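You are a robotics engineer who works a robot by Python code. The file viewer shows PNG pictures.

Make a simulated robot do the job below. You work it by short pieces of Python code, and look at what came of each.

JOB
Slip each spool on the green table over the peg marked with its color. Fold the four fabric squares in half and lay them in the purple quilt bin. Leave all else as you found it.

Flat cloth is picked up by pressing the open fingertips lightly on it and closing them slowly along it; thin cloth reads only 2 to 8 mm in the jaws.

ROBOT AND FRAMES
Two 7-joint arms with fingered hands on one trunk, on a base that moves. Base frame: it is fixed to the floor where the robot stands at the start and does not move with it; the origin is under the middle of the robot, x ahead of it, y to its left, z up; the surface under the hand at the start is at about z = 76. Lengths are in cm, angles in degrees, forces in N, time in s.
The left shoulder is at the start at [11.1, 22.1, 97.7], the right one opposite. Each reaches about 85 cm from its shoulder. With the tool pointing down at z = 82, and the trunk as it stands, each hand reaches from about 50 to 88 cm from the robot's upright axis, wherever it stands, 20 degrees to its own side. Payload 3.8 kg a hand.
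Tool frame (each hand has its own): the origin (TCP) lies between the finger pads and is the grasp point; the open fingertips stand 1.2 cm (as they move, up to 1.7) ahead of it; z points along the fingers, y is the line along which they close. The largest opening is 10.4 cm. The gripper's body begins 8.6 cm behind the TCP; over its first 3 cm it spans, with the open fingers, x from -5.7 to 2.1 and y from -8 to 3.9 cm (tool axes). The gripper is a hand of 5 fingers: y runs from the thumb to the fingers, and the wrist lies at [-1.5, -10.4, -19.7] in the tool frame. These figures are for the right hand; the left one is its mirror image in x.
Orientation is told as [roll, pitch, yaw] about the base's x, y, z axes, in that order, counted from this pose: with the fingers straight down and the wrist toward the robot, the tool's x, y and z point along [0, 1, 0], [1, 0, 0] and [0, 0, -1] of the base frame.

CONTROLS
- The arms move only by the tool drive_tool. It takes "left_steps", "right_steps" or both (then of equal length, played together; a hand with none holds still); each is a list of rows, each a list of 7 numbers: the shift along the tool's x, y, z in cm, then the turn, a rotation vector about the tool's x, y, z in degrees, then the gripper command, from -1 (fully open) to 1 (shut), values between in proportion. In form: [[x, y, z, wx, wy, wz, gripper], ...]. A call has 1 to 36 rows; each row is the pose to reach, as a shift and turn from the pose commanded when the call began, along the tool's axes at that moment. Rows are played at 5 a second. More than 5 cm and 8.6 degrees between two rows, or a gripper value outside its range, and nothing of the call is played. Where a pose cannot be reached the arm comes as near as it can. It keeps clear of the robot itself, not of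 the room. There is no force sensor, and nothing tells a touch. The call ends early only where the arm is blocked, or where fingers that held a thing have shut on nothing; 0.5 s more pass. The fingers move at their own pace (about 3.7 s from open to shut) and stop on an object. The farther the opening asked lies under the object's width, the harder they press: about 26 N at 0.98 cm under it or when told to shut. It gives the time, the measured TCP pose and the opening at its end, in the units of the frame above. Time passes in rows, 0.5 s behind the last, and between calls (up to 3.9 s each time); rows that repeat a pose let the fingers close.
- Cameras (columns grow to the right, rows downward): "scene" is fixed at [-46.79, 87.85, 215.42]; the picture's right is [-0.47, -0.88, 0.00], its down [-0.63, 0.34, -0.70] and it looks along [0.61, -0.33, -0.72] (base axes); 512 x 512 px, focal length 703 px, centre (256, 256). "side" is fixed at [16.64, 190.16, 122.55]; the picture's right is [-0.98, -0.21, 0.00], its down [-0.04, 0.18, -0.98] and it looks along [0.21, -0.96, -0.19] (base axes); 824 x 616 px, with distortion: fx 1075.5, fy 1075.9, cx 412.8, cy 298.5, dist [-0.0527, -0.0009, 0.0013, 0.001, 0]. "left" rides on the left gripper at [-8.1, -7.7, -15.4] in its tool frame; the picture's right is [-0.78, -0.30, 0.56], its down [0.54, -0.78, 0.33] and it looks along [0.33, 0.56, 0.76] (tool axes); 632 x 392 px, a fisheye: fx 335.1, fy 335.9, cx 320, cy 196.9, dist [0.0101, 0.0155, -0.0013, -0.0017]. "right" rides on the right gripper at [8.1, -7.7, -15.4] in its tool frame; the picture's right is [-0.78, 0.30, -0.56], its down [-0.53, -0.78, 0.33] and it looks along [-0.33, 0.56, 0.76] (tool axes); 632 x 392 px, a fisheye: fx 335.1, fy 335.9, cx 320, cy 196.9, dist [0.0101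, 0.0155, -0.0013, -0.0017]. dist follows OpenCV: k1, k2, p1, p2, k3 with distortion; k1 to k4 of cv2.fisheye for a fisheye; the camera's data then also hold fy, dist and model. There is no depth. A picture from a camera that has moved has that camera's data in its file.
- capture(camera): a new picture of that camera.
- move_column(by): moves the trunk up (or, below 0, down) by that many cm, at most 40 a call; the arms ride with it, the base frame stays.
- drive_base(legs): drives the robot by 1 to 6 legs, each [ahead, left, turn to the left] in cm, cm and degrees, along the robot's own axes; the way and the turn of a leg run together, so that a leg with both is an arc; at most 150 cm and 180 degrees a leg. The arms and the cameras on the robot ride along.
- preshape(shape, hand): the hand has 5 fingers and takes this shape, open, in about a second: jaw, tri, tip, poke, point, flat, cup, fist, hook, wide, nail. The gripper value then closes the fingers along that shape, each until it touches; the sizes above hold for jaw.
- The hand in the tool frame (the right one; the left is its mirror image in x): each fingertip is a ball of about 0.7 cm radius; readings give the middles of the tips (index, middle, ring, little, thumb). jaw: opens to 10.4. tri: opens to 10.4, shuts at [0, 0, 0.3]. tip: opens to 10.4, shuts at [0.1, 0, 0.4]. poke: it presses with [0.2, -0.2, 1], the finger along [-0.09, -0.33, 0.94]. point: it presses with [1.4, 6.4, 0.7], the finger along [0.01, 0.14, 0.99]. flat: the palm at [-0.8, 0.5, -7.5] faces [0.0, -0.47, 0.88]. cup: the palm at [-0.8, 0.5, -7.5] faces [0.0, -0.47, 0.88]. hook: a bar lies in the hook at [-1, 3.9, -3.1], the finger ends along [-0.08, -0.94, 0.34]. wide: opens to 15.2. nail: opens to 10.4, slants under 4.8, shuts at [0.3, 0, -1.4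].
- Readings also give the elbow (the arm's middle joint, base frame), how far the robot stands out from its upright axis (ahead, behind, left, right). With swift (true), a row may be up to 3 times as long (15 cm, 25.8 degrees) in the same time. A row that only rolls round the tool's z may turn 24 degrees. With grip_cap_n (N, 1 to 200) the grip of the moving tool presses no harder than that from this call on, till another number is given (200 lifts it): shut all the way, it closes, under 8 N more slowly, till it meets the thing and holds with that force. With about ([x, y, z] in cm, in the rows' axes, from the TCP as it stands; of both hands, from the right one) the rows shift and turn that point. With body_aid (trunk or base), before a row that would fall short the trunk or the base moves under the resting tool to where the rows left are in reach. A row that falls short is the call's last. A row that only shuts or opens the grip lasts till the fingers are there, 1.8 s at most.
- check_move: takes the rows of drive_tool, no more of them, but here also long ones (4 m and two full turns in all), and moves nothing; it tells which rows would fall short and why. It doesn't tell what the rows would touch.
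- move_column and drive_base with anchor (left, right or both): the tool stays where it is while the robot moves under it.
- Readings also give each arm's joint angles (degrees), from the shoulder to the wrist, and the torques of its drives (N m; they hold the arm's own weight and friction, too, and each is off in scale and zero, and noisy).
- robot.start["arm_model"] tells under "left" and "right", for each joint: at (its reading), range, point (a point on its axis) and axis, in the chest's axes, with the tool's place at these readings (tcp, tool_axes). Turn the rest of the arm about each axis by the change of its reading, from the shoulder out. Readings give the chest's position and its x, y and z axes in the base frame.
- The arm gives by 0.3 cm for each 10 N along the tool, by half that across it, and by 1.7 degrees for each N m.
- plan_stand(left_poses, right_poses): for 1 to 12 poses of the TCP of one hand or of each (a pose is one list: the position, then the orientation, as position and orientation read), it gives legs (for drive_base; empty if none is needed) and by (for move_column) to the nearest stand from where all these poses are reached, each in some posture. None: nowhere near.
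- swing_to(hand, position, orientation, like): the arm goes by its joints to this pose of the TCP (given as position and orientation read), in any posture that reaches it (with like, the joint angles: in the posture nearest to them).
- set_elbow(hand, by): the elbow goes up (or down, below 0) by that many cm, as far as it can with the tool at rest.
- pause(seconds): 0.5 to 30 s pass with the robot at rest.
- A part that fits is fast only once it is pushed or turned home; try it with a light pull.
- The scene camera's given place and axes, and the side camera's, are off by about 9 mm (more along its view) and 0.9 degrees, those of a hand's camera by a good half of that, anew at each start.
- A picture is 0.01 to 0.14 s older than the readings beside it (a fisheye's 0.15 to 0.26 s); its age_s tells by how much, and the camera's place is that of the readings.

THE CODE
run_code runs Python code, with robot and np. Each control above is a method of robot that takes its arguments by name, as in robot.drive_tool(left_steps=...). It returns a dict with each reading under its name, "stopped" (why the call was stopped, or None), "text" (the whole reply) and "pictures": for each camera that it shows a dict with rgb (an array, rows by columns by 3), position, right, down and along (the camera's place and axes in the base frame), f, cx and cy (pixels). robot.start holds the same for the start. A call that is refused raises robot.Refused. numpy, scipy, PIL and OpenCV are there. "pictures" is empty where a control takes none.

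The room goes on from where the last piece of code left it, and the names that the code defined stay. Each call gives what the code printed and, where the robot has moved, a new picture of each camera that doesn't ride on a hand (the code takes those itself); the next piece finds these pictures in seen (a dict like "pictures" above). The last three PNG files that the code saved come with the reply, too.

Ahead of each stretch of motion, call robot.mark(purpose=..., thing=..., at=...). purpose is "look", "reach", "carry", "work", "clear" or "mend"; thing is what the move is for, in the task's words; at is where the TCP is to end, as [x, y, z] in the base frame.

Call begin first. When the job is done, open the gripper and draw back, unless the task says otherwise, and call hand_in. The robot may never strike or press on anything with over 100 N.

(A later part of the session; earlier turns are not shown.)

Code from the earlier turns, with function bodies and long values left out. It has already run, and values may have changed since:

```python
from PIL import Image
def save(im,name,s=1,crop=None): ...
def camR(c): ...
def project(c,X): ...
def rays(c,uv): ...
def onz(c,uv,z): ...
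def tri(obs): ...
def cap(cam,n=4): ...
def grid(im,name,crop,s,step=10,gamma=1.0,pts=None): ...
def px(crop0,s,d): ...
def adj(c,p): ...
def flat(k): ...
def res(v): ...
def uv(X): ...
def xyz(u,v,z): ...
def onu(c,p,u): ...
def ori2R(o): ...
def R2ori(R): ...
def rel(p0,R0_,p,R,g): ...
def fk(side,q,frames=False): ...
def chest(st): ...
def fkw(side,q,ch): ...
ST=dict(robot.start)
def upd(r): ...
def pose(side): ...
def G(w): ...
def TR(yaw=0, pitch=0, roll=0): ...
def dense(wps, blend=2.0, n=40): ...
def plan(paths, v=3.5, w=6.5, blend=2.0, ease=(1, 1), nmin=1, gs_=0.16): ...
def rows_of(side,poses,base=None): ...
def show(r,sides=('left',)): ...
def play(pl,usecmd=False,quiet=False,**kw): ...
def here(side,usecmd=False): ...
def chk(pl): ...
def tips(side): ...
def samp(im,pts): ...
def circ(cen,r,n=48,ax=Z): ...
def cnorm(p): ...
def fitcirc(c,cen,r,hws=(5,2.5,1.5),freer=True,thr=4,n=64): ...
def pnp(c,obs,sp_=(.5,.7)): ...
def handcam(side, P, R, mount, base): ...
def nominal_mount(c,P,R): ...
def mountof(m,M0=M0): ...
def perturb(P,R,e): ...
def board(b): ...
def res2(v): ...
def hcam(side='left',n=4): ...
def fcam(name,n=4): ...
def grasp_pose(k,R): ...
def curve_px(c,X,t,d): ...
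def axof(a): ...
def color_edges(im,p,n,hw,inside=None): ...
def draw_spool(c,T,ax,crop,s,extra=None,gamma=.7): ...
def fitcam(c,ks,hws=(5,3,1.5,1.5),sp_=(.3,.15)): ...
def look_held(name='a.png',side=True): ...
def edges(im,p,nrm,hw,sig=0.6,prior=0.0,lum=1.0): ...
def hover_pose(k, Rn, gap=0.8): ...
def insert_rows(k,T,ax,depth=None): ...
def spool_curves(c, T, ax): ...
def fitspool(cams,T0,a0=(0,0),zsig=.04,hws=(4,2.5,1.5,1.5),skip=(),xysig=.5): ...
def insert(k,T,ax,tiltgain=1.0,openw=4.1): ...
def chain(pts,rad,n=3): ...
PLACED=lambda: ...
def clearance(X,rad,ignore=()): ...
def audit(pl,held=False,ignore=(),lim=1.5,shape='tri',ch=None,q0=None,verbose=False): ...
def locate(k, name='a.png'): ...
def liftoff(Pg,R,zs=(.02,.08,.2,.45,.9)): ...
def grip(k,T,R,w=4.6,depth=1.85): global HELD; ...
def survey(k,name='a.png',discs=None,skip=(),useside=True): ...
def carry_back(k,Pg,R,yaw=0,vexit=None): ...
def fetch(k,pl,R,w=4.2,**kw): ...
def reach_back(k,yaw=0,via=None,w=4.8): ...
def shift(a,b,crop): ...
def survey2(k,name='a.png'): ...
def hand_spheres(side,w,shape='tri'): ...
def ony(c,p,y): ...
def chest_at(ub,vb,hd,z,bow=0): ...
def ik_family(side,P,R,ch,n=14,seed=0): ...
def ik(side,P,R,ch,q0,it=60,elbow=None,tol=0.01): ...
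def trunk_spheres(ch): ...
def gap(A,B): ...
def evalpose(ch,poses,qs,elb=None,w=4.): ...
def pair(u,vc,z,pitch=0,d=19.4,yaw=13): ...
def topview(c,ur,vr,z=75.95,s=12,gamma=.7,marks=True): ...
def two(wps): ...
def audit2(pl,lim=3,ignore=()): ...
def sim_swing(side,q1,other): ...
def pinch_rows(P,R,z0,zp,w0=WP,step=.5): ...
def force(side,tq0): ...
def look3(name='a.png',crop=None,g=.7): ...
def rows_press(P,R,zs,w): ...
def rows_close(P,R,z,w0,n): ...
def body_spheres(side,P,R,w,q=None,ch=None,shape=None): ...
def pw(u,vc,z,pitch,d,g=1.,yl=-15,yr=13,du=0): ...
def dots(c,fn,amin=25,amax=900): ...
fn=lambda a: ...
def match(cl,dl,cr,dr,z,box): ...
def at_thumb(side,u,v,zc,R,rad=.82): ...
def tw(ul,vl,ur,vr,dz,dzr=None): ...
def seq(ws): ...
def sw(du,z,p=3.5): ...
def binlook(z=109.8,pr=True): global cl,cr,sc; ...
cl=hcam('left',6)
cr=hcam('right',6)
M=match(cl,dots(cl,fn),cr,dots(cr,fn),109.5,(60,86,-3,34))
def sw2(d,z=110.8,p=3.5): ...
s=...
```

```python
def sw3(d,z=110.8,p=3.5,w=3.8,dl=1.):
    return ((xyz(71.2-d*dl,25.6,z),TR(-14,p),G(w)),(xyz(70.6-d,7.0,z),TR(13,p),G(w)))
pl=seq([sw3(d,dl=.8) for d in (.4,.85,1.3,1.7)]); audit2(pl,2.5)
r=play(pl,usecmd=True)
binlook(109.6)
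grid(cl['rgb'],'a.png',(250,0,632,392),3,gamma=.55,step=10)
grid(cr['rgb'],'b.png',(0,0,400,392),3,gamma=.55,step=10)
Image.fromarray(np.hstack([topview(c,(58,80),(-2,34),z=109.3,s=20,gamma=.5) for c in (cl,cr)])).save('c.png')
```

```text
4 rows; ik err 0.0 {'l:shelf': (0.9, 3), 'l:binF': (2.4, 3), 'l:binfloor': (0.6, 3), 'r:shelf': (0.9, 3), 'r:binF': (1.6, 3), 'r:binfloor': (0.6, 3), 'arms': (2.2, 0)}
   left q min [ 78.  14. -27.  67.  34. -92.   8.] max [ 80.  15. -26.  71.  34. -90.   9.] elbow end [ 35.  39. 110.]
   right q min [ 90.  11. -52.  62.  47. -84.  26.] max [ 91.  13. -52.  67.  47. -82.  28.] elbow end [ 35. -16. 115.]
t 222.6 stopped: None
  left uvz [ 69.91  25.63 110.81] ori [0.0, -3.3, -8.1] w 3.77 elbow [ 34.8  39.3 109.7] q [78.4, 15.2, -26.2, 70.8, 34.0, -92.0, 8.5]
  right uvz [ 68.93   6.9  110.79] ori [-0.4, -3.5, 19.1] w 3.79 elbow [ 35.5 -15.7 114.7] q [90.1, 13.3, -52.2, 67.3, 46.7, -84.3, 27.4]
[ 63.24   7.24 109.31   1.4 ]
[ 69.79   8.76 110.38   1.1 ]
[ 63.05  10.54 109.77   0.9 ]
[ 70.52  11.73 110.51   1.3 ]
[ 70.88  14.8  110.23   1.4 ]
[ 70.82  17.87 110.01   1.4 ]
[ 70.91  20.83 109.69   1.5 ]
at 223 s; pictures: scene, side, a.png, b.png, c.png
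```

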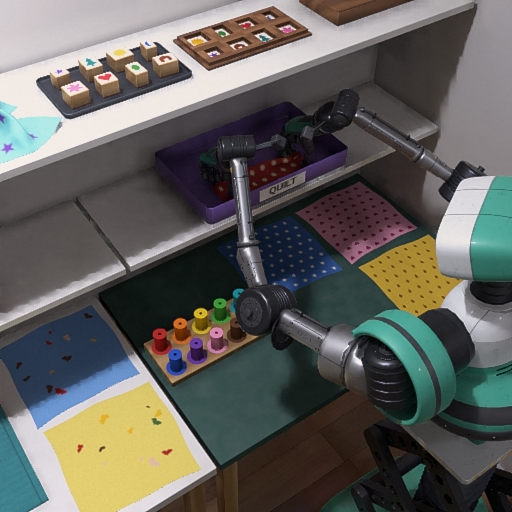

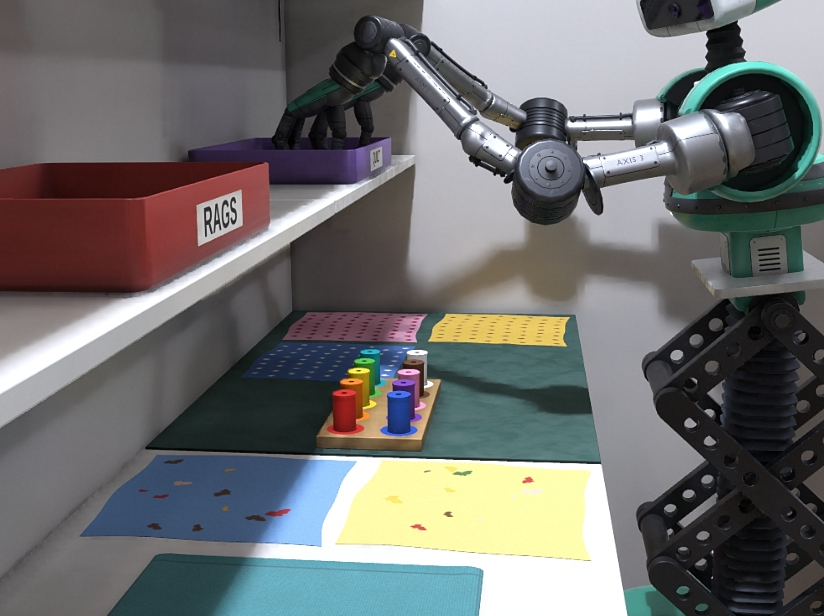

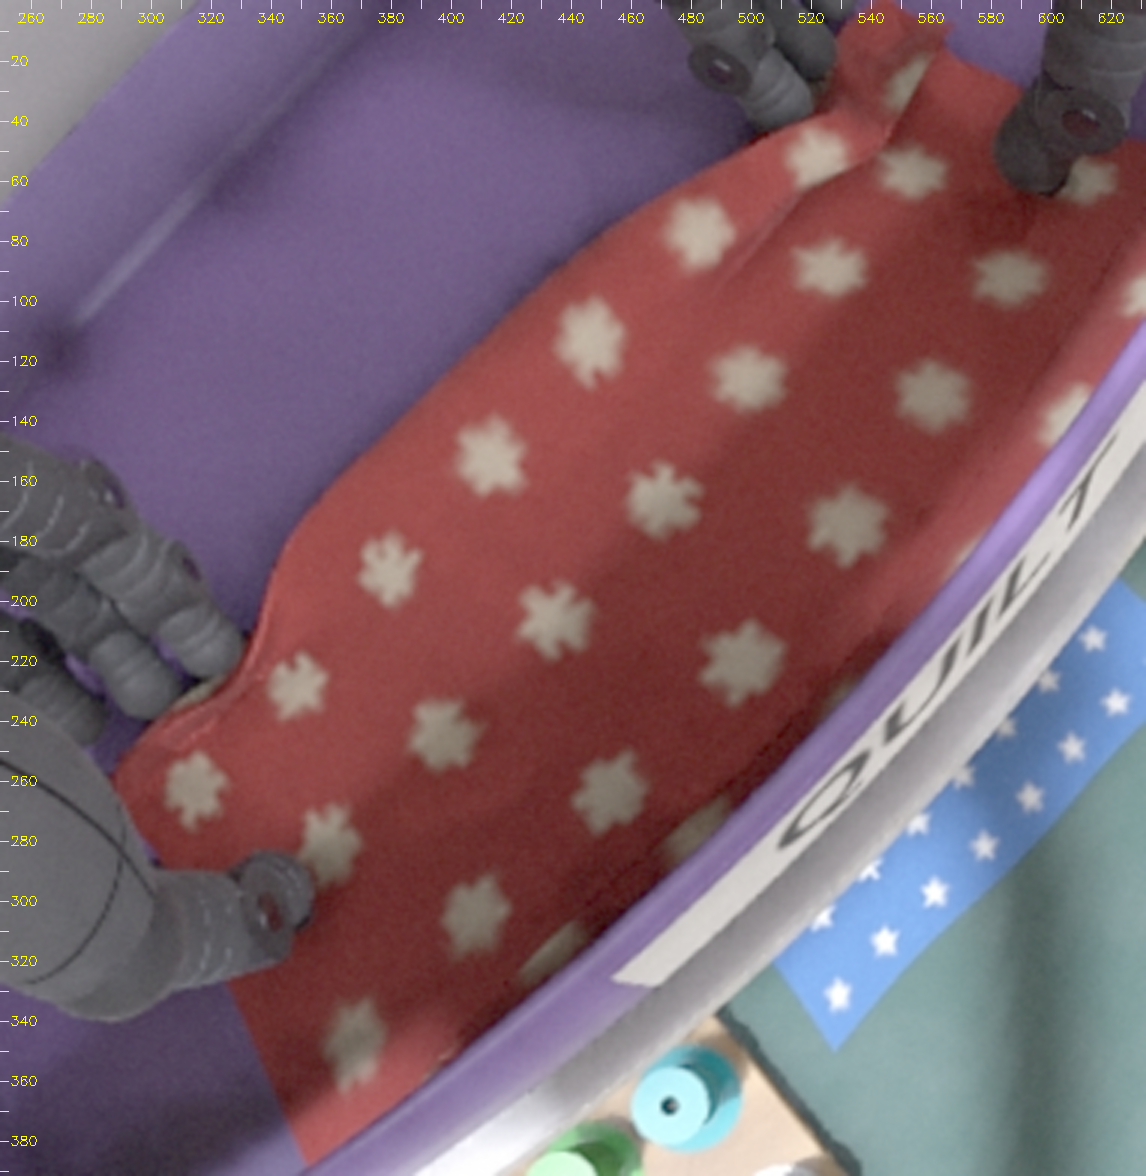

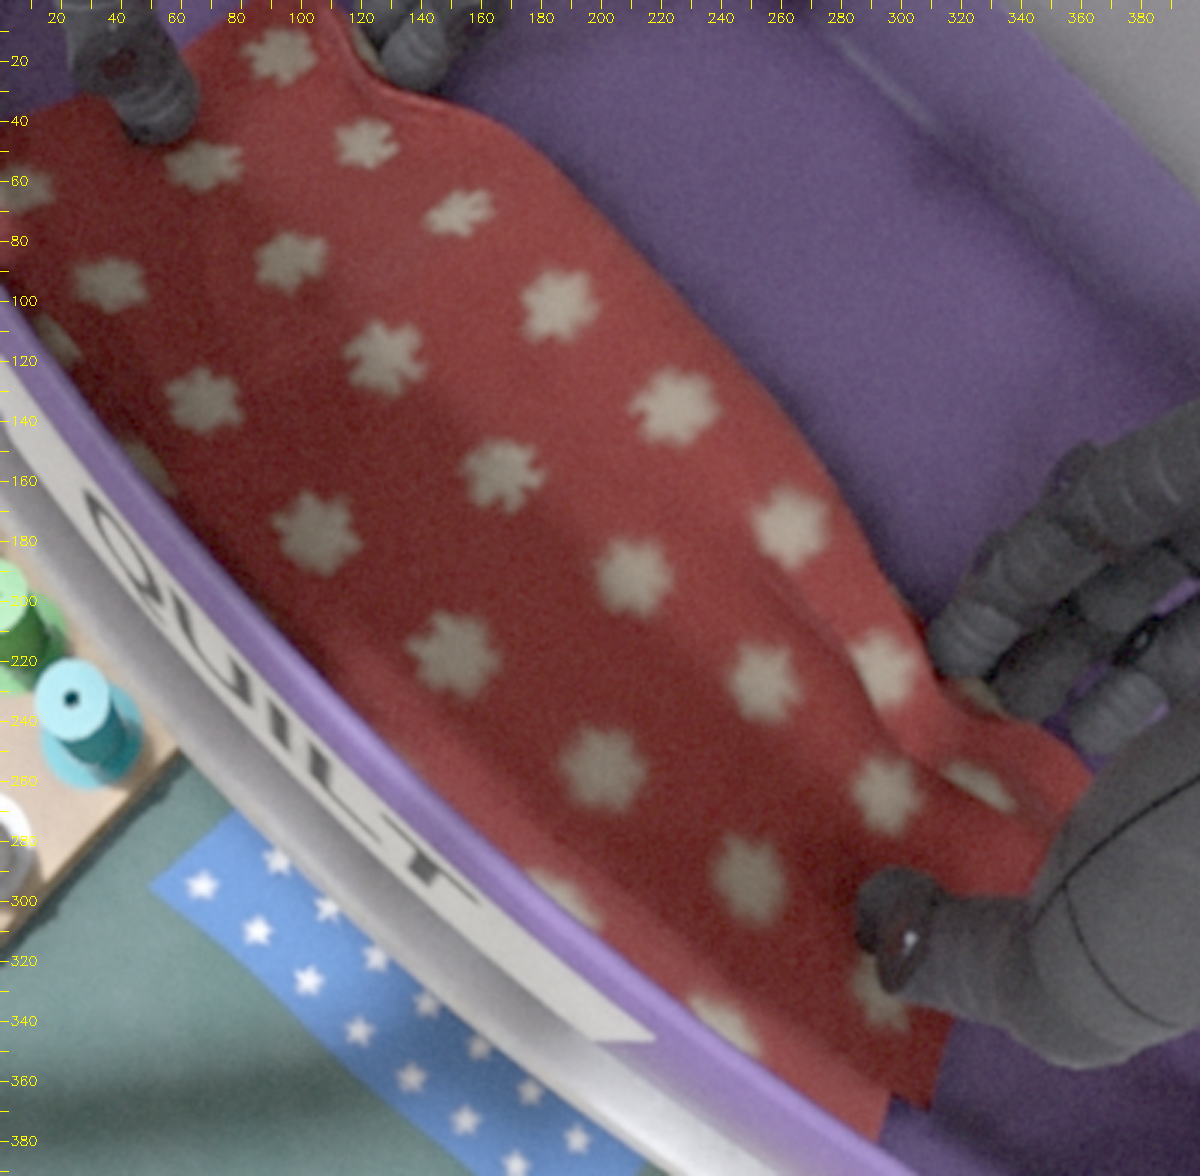

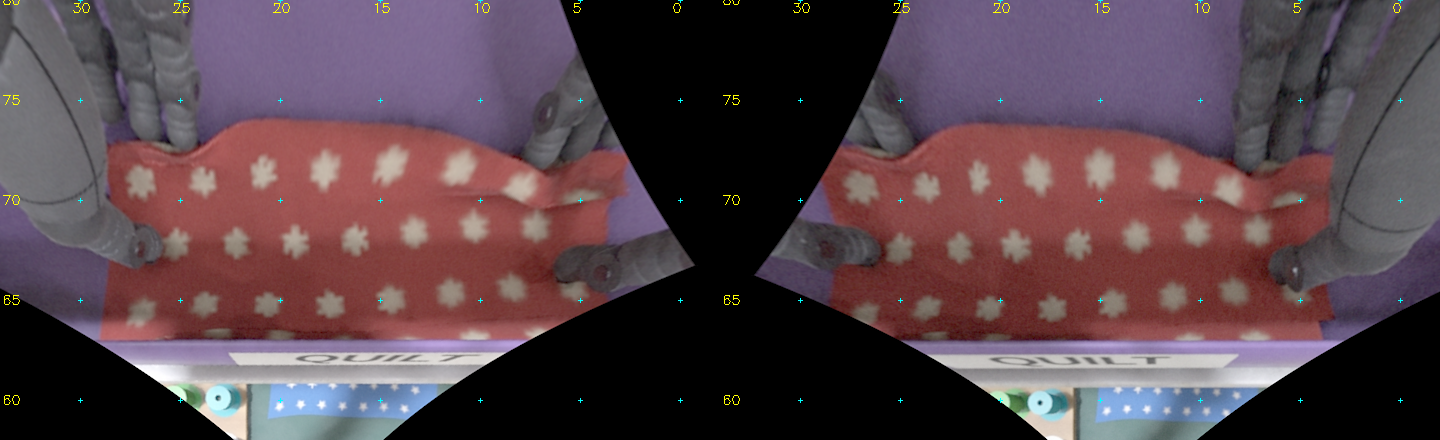

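```python
def thumb_tool(w): return np.array([0,-(w/2+.78),.28])
def pin(side,u,v,zt,w,yaw,lift):
    # thumb ball centre at (u,v,zt); finger balls 'lift' higher
    p=np.degrees(np.arcsin((lift+.1)/(w+1.5))); R=TR(yaw,p)
    return (xyz(u,v,zt)-R@thumb_tool(w),R,G(w))
def pins(u,zt,w,lift): return (pin('left',u,26.4,zt,w,-14,lift),pin('right',u,6.3,zt,w,13,lift))
back=sw3(-.7,111.5); upw=sw3(-.2,113.2,4,3.0)
wp=[(here('left',True),here('right',True)),back,upw,pins(65.6,112.6,1.7,.35),pins(65.6,110.5,1.7,.35)]
pl=plan(two(wp),v=[.7,.9,.9,.9],blend=.5,ease=(1,1))
audit2(pl,2.5); print(chk(pl))
for a in pl['right']: print(uv(a[0]).round(1),round(10.4*(1-a[2])/2,1))
```

```text
14 rows; ik err 0.0 {'l:shelf': (1.0, 0), 'l:binF': (0.2, 13), 'l:binfloor': (0.7, 0), 'r:shelf': (1.0, 0), 'r:binF': (0.2, 13), 'r:binfloor': (0.7, 0), 'arms': (2.2, 0)}
   left q min [ 71.  13. -27.  63.  34. -94.   6.] max [ 83.  19. -24.  85.  34. -89.  12.] elbow end [ 33.  41. 107.]
   right q min [ 86.   9. -52.  57.  45. -85.  23.] max [ 94.  18. -51.  79.  47. -81.  32.] elbow end [ 35. -18. 113.]
every row is in reach
[ 69.2   7.  110.9] 3.8
[ 69.8   7.  111.1] 3.8
[ 70.5   7.  111.3] 3.8
[ 71.1   7.  111.5] 3.8
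[ 71.1   7.  112.3] 3.4
[ 70.8   7.  113. ] 3.0
[ 70.1   6.9 113.2] 2.7
[ 69.4   6.9 113.2] 2.5
[ 68.7   6.8 113.1] 2.2
[ 67.9   6.7 113.1] 2.0
[ 67.3   6.7 113. ] 1.7
[ 67.1   6.7 112.2] 1.7
[ 67.1   6.7 111.3] 1.7
[ 67.1   6.7 111. ] 1.7
at 223 s; pictures: scene, side
```

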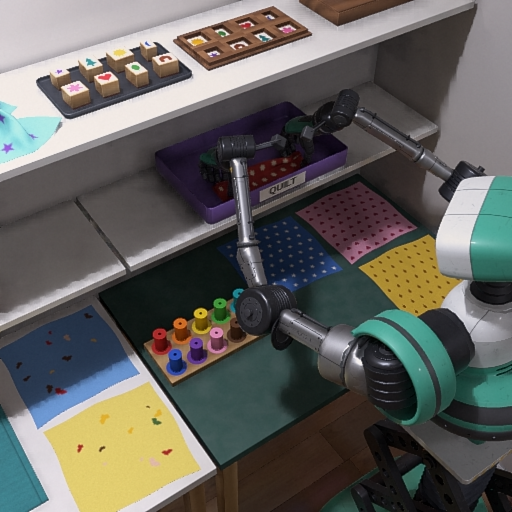

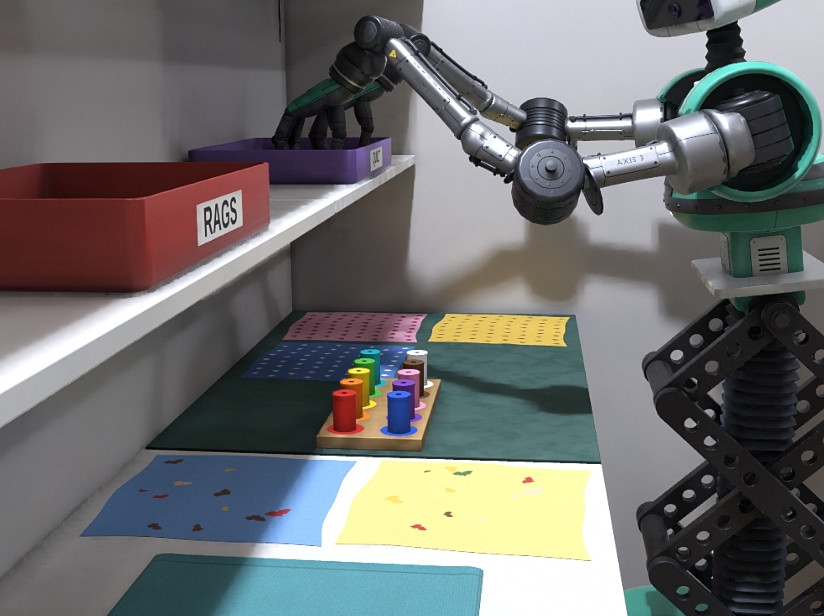

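```python
wp=[(here('left',True),here('right',True)),sw3(.2,111.5),sw3(.4,113.2,4,3.0),pins(66.2,112.5,1.7,.35)]
pl=plan(two(wp),v=[.75,1.0,.9],blend=.5,ease=(1,1))
audit2(pl,2.5)
robot.mark(purpose='mend',thing='red fabric square',at=list(map(float,pins(66.2,110.0,1.7,.35)[1][0])))
r=play(pl,usecmd=True)
tq1={s:np.array(ST[s+'_joint torques']) for s in ('left','right')}
binlook(109.6)
grid(cl['rgb'],'a.png',(250,0,632,392),3,gamma=.55,step=10)
grid(cr['rgb'],'b.png',(0,0,400,392),3,gamma=.55,step=10)
Image.fromarray(np.hstack([topview(c,(58,80),(-2,34),z=109.3,s=20,gamma=.5) for c in (cl,cr)])).save('c.png')
```

```text
9 rows; ik err 0.0 {'l:shelf': (1.0, 0), 'l:binF': (1.8, 8), 'l:binfloor': (0.7, 0), 'r:shelf': (1.0, 0), 'r:binF': (1.8, 8), 'r:binfloor': (0.7, 0), 'arms': (2.2, 0)}
   left q min [ 75.  14. -26.  66.  34. -94.   7.] max [ 82.  18. -24.  82.  34. -91.  11.] elbow end [ 34.  41. 108.]
   right q min [ 89.  11. -52.  60.  46. -84.  25.] max [ 93.  17. -51.  76.  47. -83.  31.] elbow end [ 35. -18. 114.]
t 224.9 stopped: None
  left uvz [ 67.74  26.05 113.02] ori [0.0, -7.8, -7.8] w 1.99 elbow [ 34.   40.9 108.3] q [75.1, 18.0, -24.0, 81.6, 34.1, -94.0, 11.3]
  right uvz [ 67.75   6.51 112.96] ori [-0.5, -8.0, 19.1] w 1.74 elbow [ 35.1 -17.5 114.2] q [88.9, 16.7, -50.8, 75.7, 45.0, -84.9, 30.2]
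[ 70.98   8.6  110.34   1.3 ]
[ 71.35  14.79 109.76   0.5 ]
[ 71.38  11.66 110.15   0.7 ]
[ 71.13  17.79 109.66   1.1 ]
at 225 s; pictures: scene, side, a.png, b.png, c.png
```

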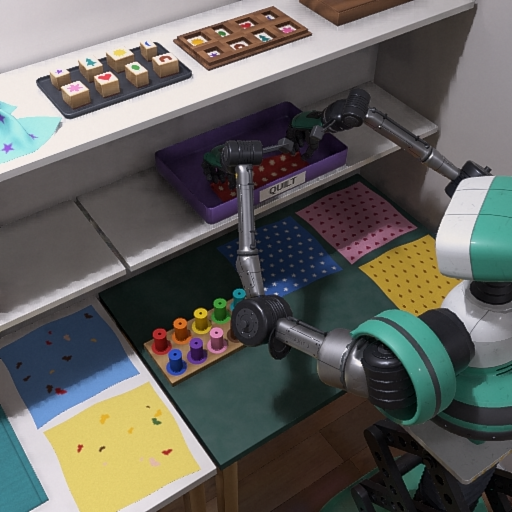

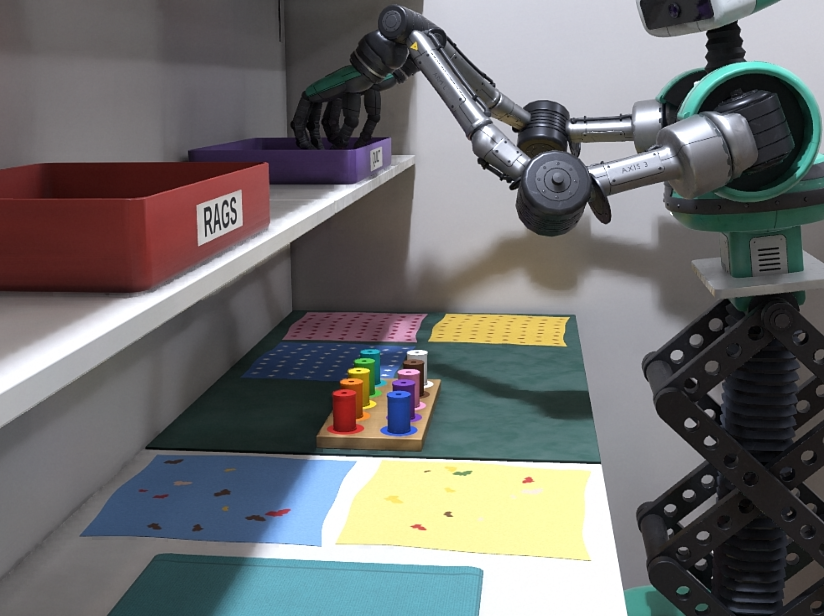

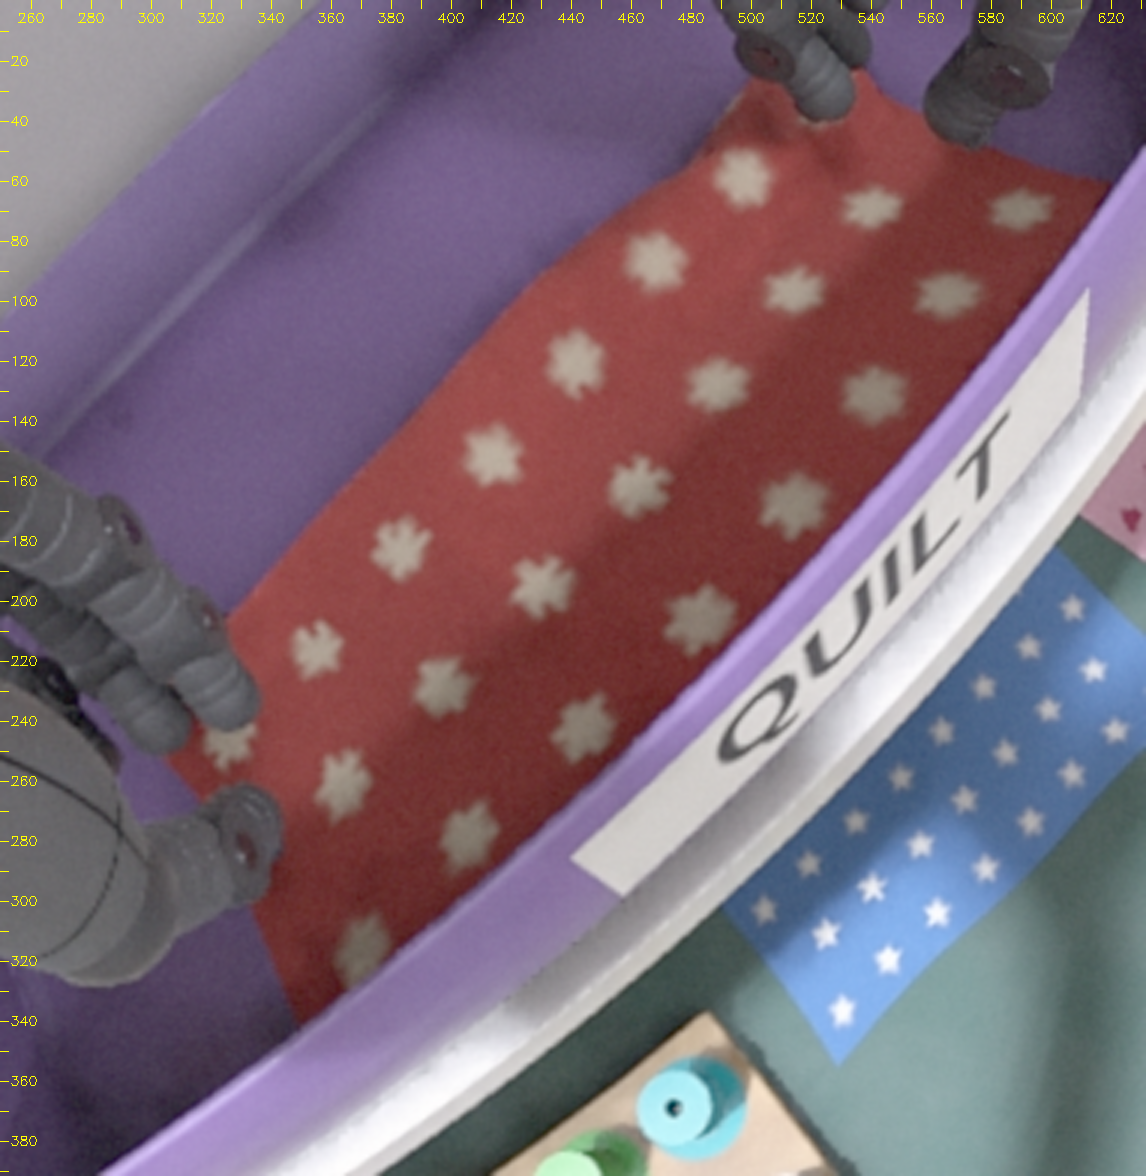

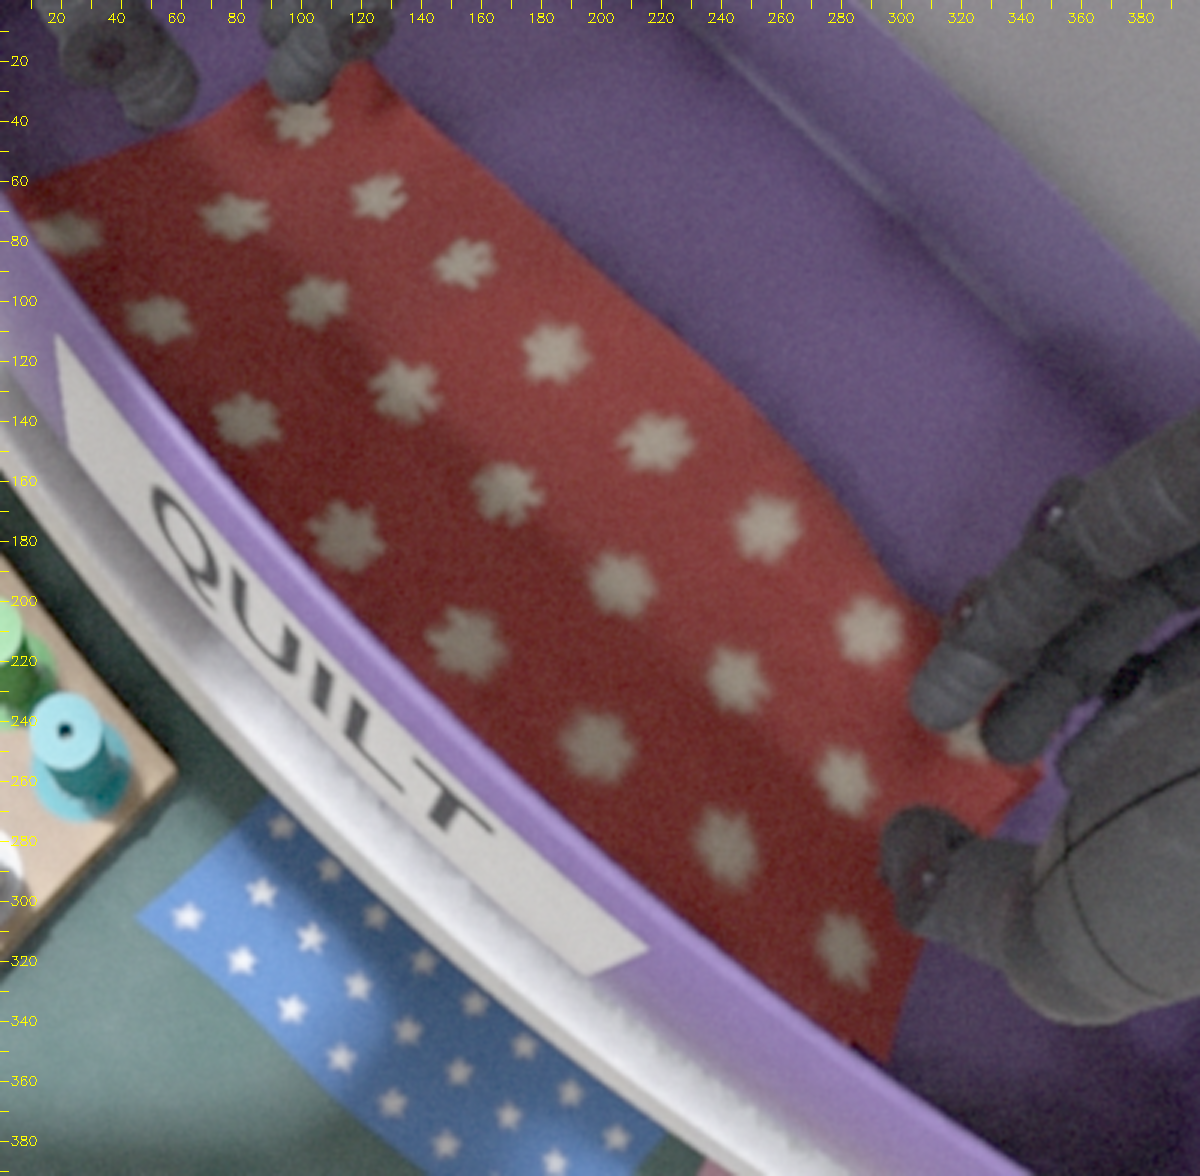

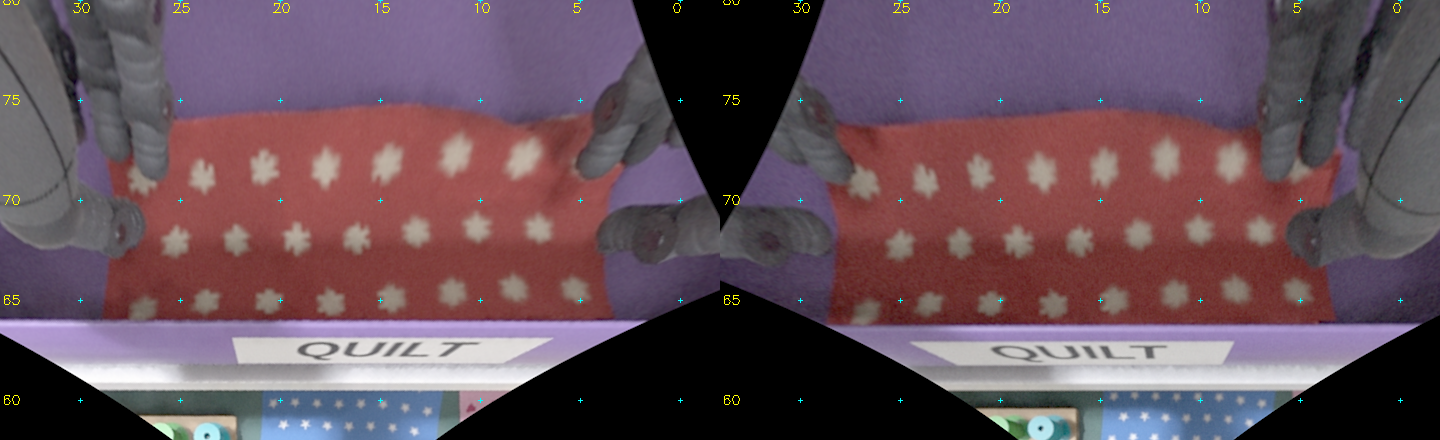

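```python
r=play(seq([pins(66.2,z,1.7,.35) for z in (111.9,111.1,110.5,110.15,109.95)]),usecmd=True)
for s in ('left','right'): print(s,uv(tips(s))[[0,1,4]].round(2).tolist(),force(s,tq1),ST[s+'_joint torques'],tq1[s])
```

```text
t 226.4 stopped: None
  left uvz [ 67.65  26.08 110.67] ori [0.0, -7.8, -7.8] w 1.69 elbow [ 33.4  41.2 106.7] q [71.5, 18.8, -24.1, 83.7, 33.7, -92.2, 11.5]
  right uvz [ 67.69   6.55 110.61] ori [-0.5, -8.0, 19.1] w 1.64 elbow [ 34.8 -17.9 112.7] q [86.0, 17.7, -51.4, 77.7, 43.8, -83.3, 31.1]
left [[69.14, 25.08, 110.47], [69.38, 26.79, 110.41], [66.23, 26.49, 110.26]] [ 0.  -0.7  4. ] [20.21, 0.71, 2.6, 4.72, -0.06, 0.45, 0.02] [ 2.296e+01  2.700e-01  3.020e+00  5.790e+00 -5.000e-02  8.700e-01
  1.000e-02]
right [[69.21, 7.5, 110.45], [69.42, 5.83, 110.36], [66.23, 6.18, 110.16]] [0.2 0.9 1.9] [18.44, 1.51, 6.54, 0.03, -0.46, 0.32, -0.08] [19.39  0.97  7.36  0.74 -0.54  0.78 -0.04]
at 226 s; pictures: scene, side
```

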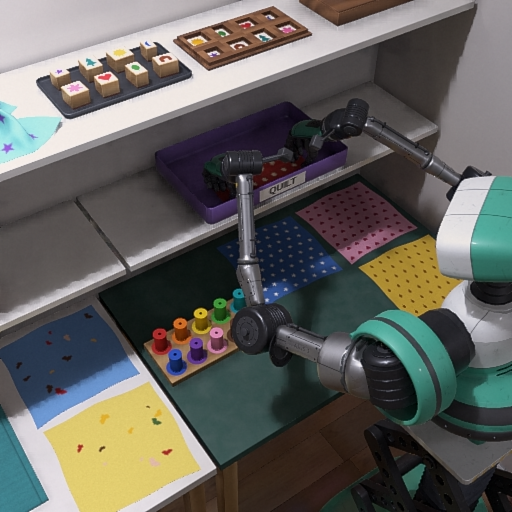

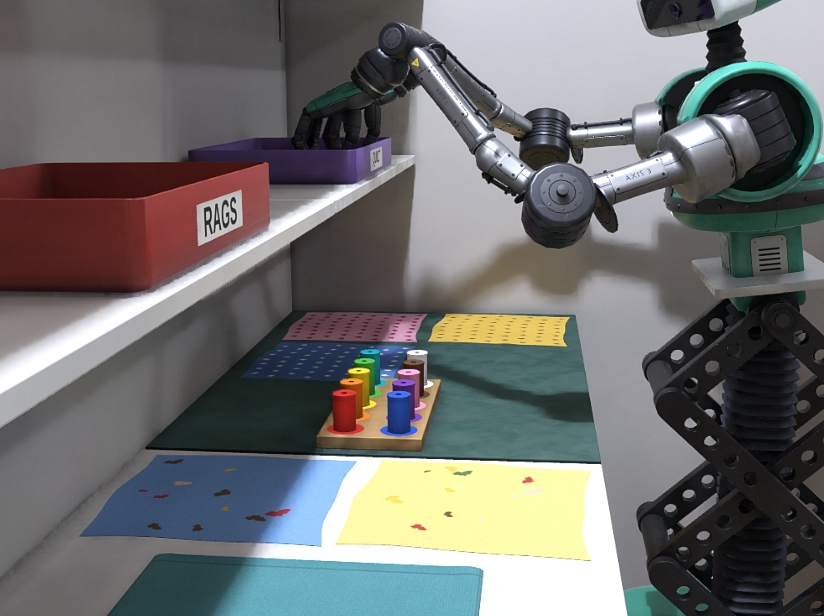

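```python
ws=[pins(66.2,109.97,w,.35+.02*(w-1.7)) for w in np.linspace(1.7,7.7,13)[1:]]
ws+=[pins(66.2+d,109.97,7.7,.47) for d in (.4,1.0,1.6,2.2,2.6)]
a=seq(ws)
end=pw(73,16.2,117.5,14,19.4,G(4.6))
b=plan(two([ws[-1],pins(68.8,112.5,7.2,.6),end]),v=[.9,1.6],blend=1,ease=(1,1))
pl={k:a[k]+b[k] for k in a}; audit2(pl,2.5); print(chk(pl))
robot.mark(purpose='work',thing='red fabric square',at=list(map(float,ws[-1][1][0])))
r=play(pl,usecmd=True)
binlook(109.6)
Image.fromarray(np.hstack([topview(c,(58,84),(-2,34),z=109.3,s=20,gamma=.5) for c in (cl,cr)])).save('c.png')
```

```text
24 rows; ik err 0.0 {'l:shelf': (0.5, 0), 'l:binF': (0.5, 0), 'l:binfloor': (0.2, 0), 'r:shelf': (0.5, 0), 'r:binF': (0.5, 0), 'r:binfloor': (0.2, 0), 'arms': (1.6, 17)}
   left q min [ 72.  11. -27.  58.  33. -92.   5.] max [ 85.  18. -24.  82.  34. -84.  11.] elbow end [ 35.  39. 113.]
   right q min [ 86.   5. -52.  48.  44. -83.  20.] max [ 96.  17. -50.  76.  47. -76.  31.] elbow end [ 36. -15. 117.]
every row is in reach
t 231.8 stopped: None
  left uvz [ 73.03  25.98 117.53] ori [0.2, -14.0, -8.6] w 4.48 elbow [ 35.3  39.2 112.7] q [84.5, 15.0, -25.4, 66.7, 34.4, -84.1, 6.2]
  right uvz [ 73.05   6.46 117.52] ori [-0.5, -13.8, 19.0] w 4.65 elbow [ 35.7 -14.7 117.7] q [96.1, 11.2, -50.8, 59.6, 44.5, -76.2, 23.8]
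[ 70.28   6.92 109.23   1.8 ]
[ 72.78   5.58 109.94   1.6 ]
[ 73.45   8.45 109.71   1.8 ]
[ 70.62  13.02 109.2    1.8 ]
[ 70.67   9.96 109.23   1.8 ]
[ 73.73  14.55 109.46   1.8 ]
[ 73.75  11.5  109.67   1.8 ]
[ 70.36  19.13 109.27   1.6 ]
[ 70.4   16.06 109.21   1.7 ]
[ 73.46  20.66 109.66   1.7 ]
[ 73.48  17.61 109.51   1.7 ]
[ 70.22  25.26 109.2    1.6 ]
[ 70.41  22.21 109.23   1.7 ]
[ 73.04  26.7  109.56   1.7 ]
[ 73.48  23.77 109.7    1.7 ]
at 232 s; pictures: scene, side, a.png, b.png, c.png
```

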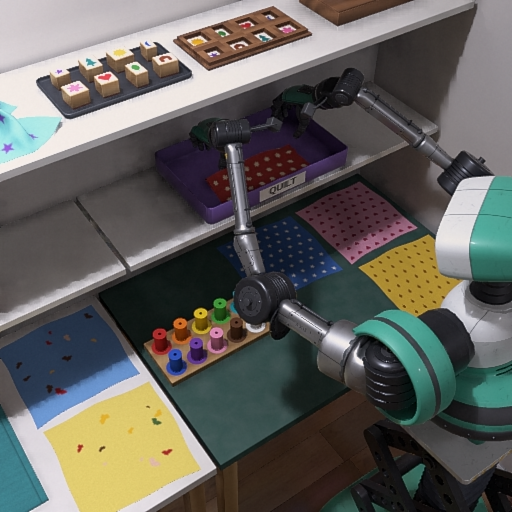

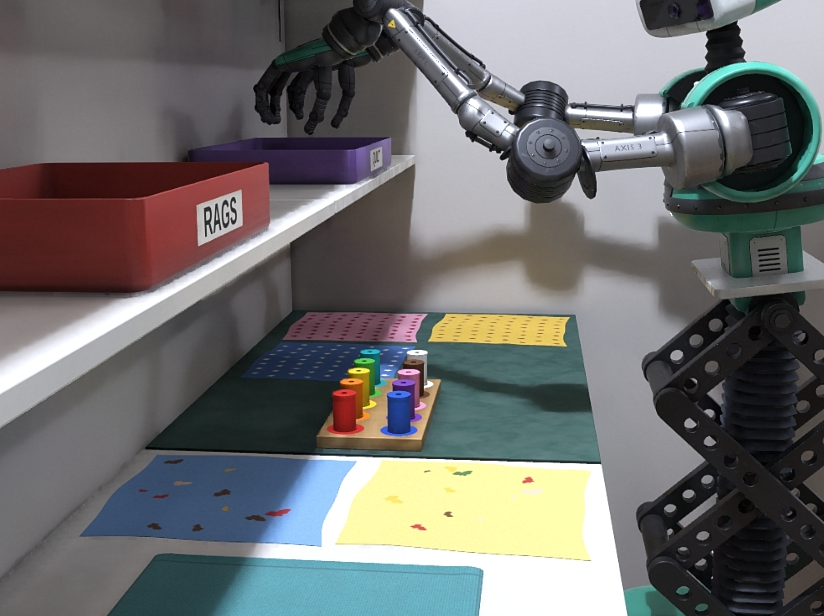

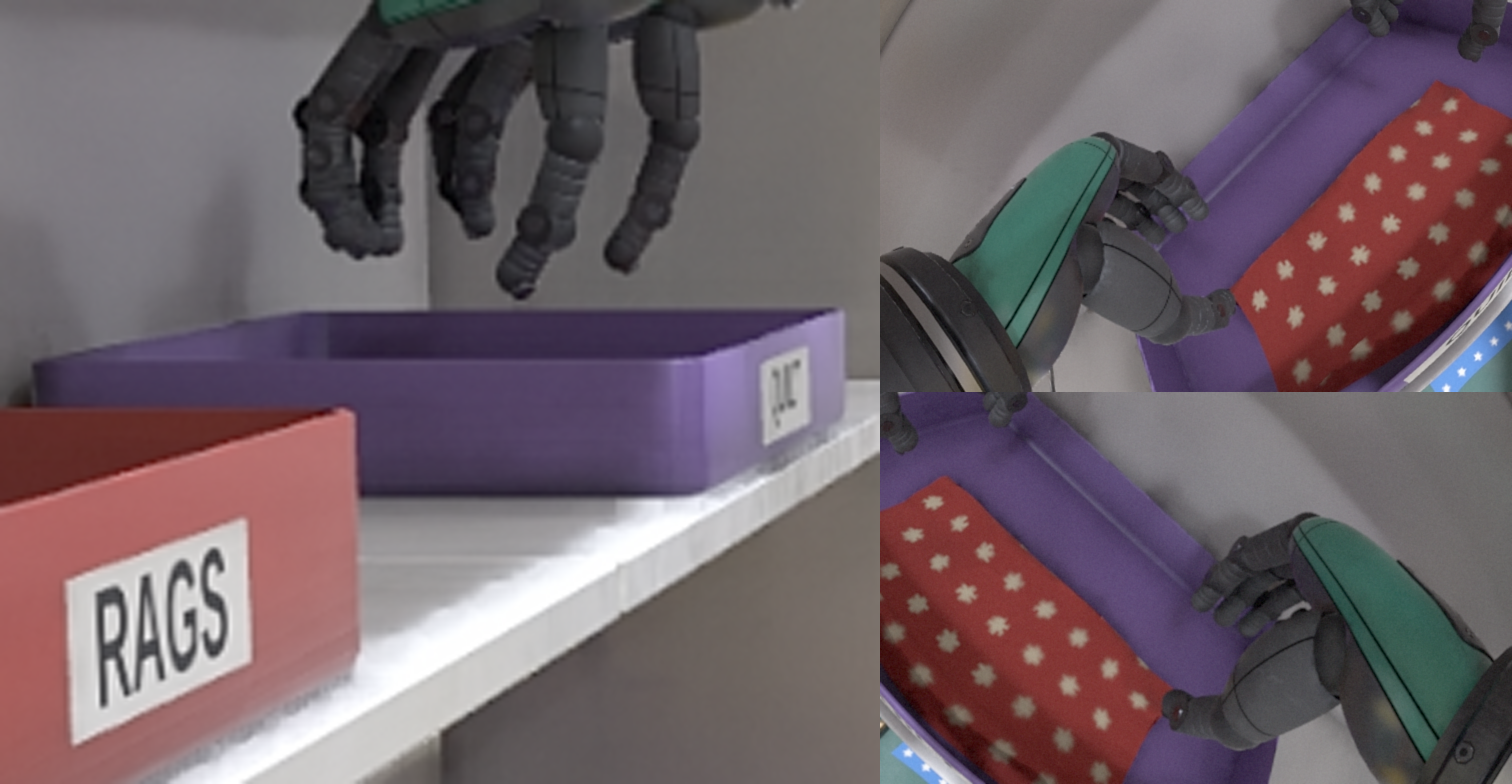

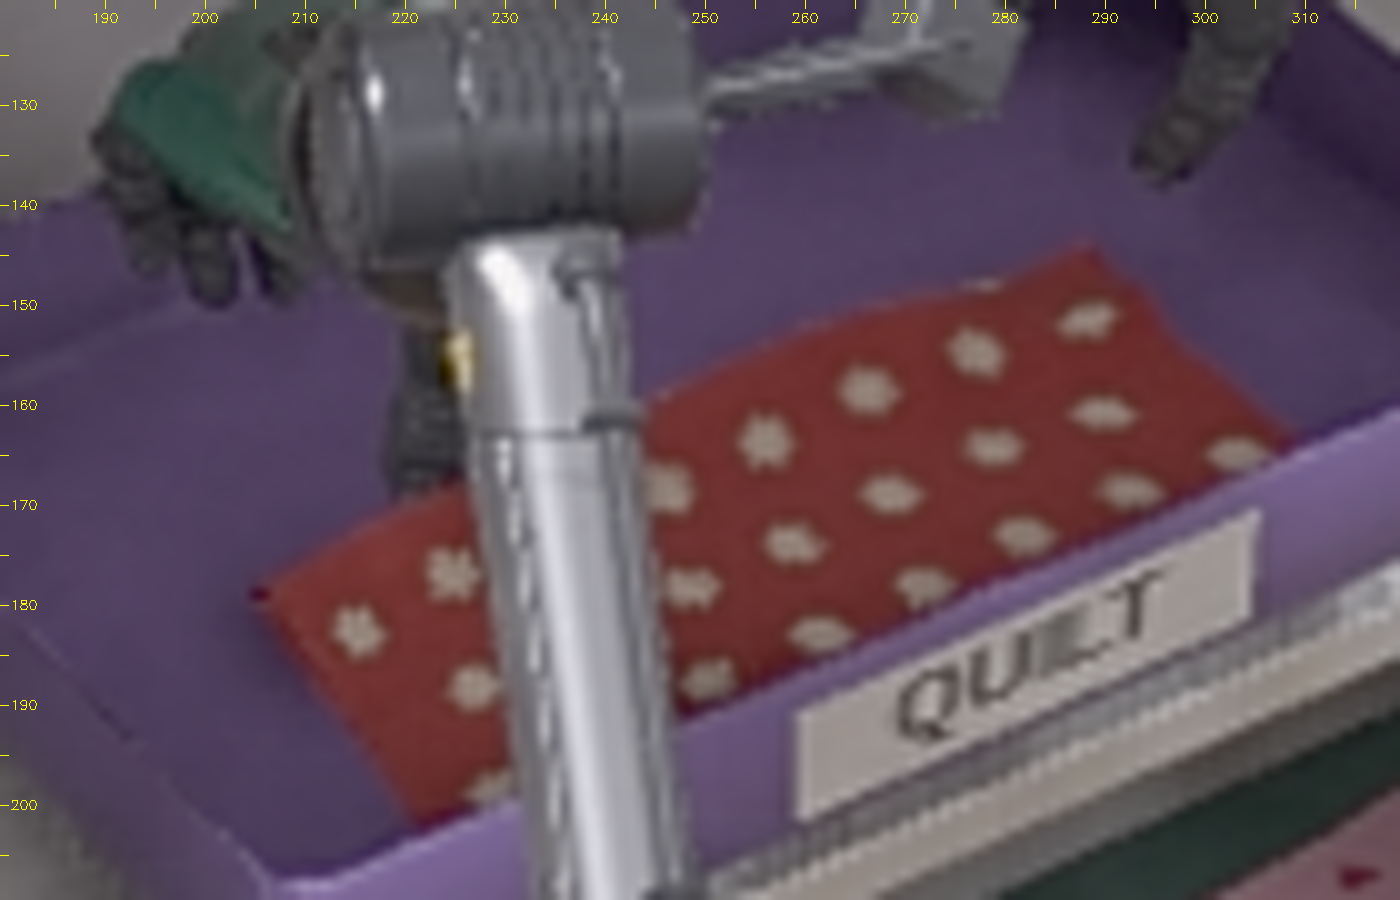

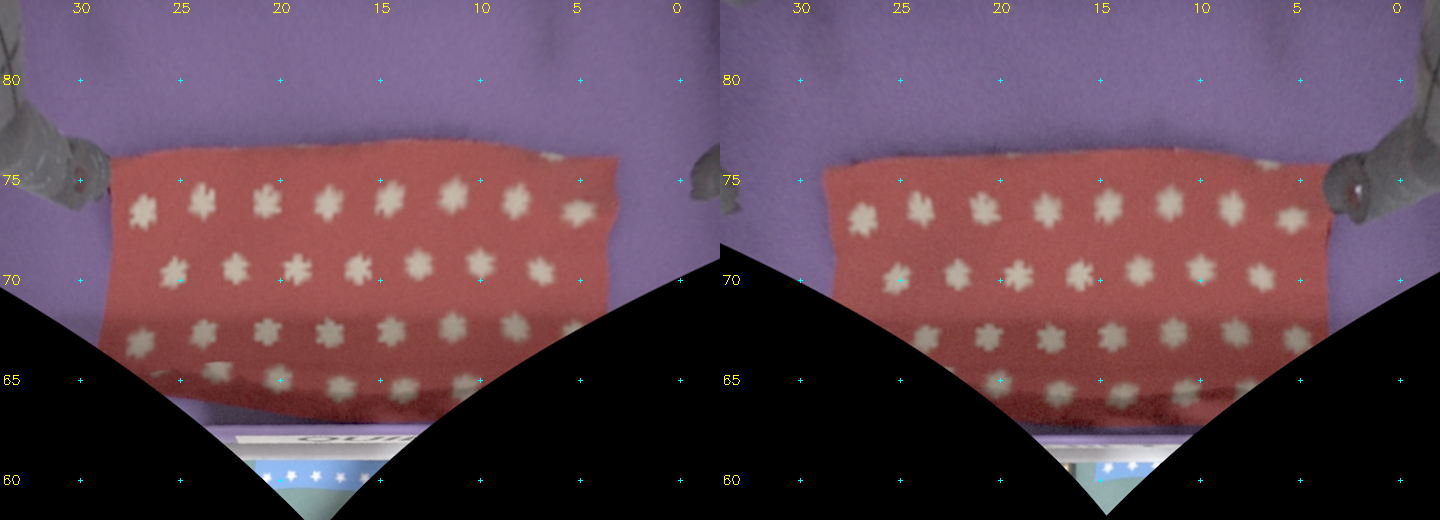

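```python
def pins2(zt,w,lift,ul=72.9,ur=72.9): return (pin('left',ul,26.0,zt,w,-14,lift),pin('right',ur,6.6,zt,w,13,lift))
wp=[(here('left'),here('right')),pins2(112.3,3.2,.3),pins2(110.5,3.2,.15)]
a=plan(two(wp),v=[1.5,.8],blend=.8,ease=(1,0))
b=seq([pins2(110.2,3.2,.15),pins2(110.05,3.2,.15)])
pl={k:a[k]+b[k] for k in a}; audit2(pl,2.5); print(chk(pl))
robot.mark(purpose='mend',thing='red fabric square',at=list(map(float,pl['right'][-1][0])))
r=play(a,quiet=True); tq1={s:np.array(ST[s+'_joint torques']) for s in ('left','right')}
r=play(b,usecmd=True)
for s in ('left','right'): print(s,uv(tips(s))[[0,1,4]].round(2).tolist(),force(s,tq1))
binlook(109.6,False)
```

```text
9 rows; ik err 0.0 {'l:shelf': (0.6, 8), 'l:binfloor': (0.3, 8), 'r:shelf': (0.6, 8), 'r:binfloor': (0.3, 8), 'arms': (1.8, 6)}
   left q min [ 85.   9. -29.  47.  34. -84.   2.] max [ 90.  14. -26.  65.  34. -82.   6.] elbow end [ 36.  36. 114.]
   right q min [ 96.  -0. -52.  33.  45. -76.  14.] max [100.  10. -51.  57.  48. -73.  23.] elbow end [ 36.  -9. 119.]
every row is in reach
t 234.7 stopped: None
  left uvz [ 75.18  25.4  110.6 ] ori [0.1, -3.1, -8.4] w 3.36 elbow [ 36.   36.2 114.5] q [88.4, 9.2, -28.2, 47.0, 33.8, -81.7, 1.6]
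  right uvz [ 75.18   7.15 110.49] ori [0.3, -3.2, 19.0] w 3.32 elbow [ 35.7  -9.2 118.8] q [98.3, 0.3, -50.8, 34.5, 47.2, -73.0, 14.2]
left [[77.23, 24.28, 110.37], [77.69, 25.84, 110.3], [72.85, 26.0, 110.21]] [-0.5  0.9  3.1]
right [[77.34, 8.22, 110.26], [77.82, 6.66, 110.19], [72.86, 6.65, 110.04]] [ 0.2 -0.8  1. ]
at 235 s; pictures: scene, side, a.png, b.png, c.png
```

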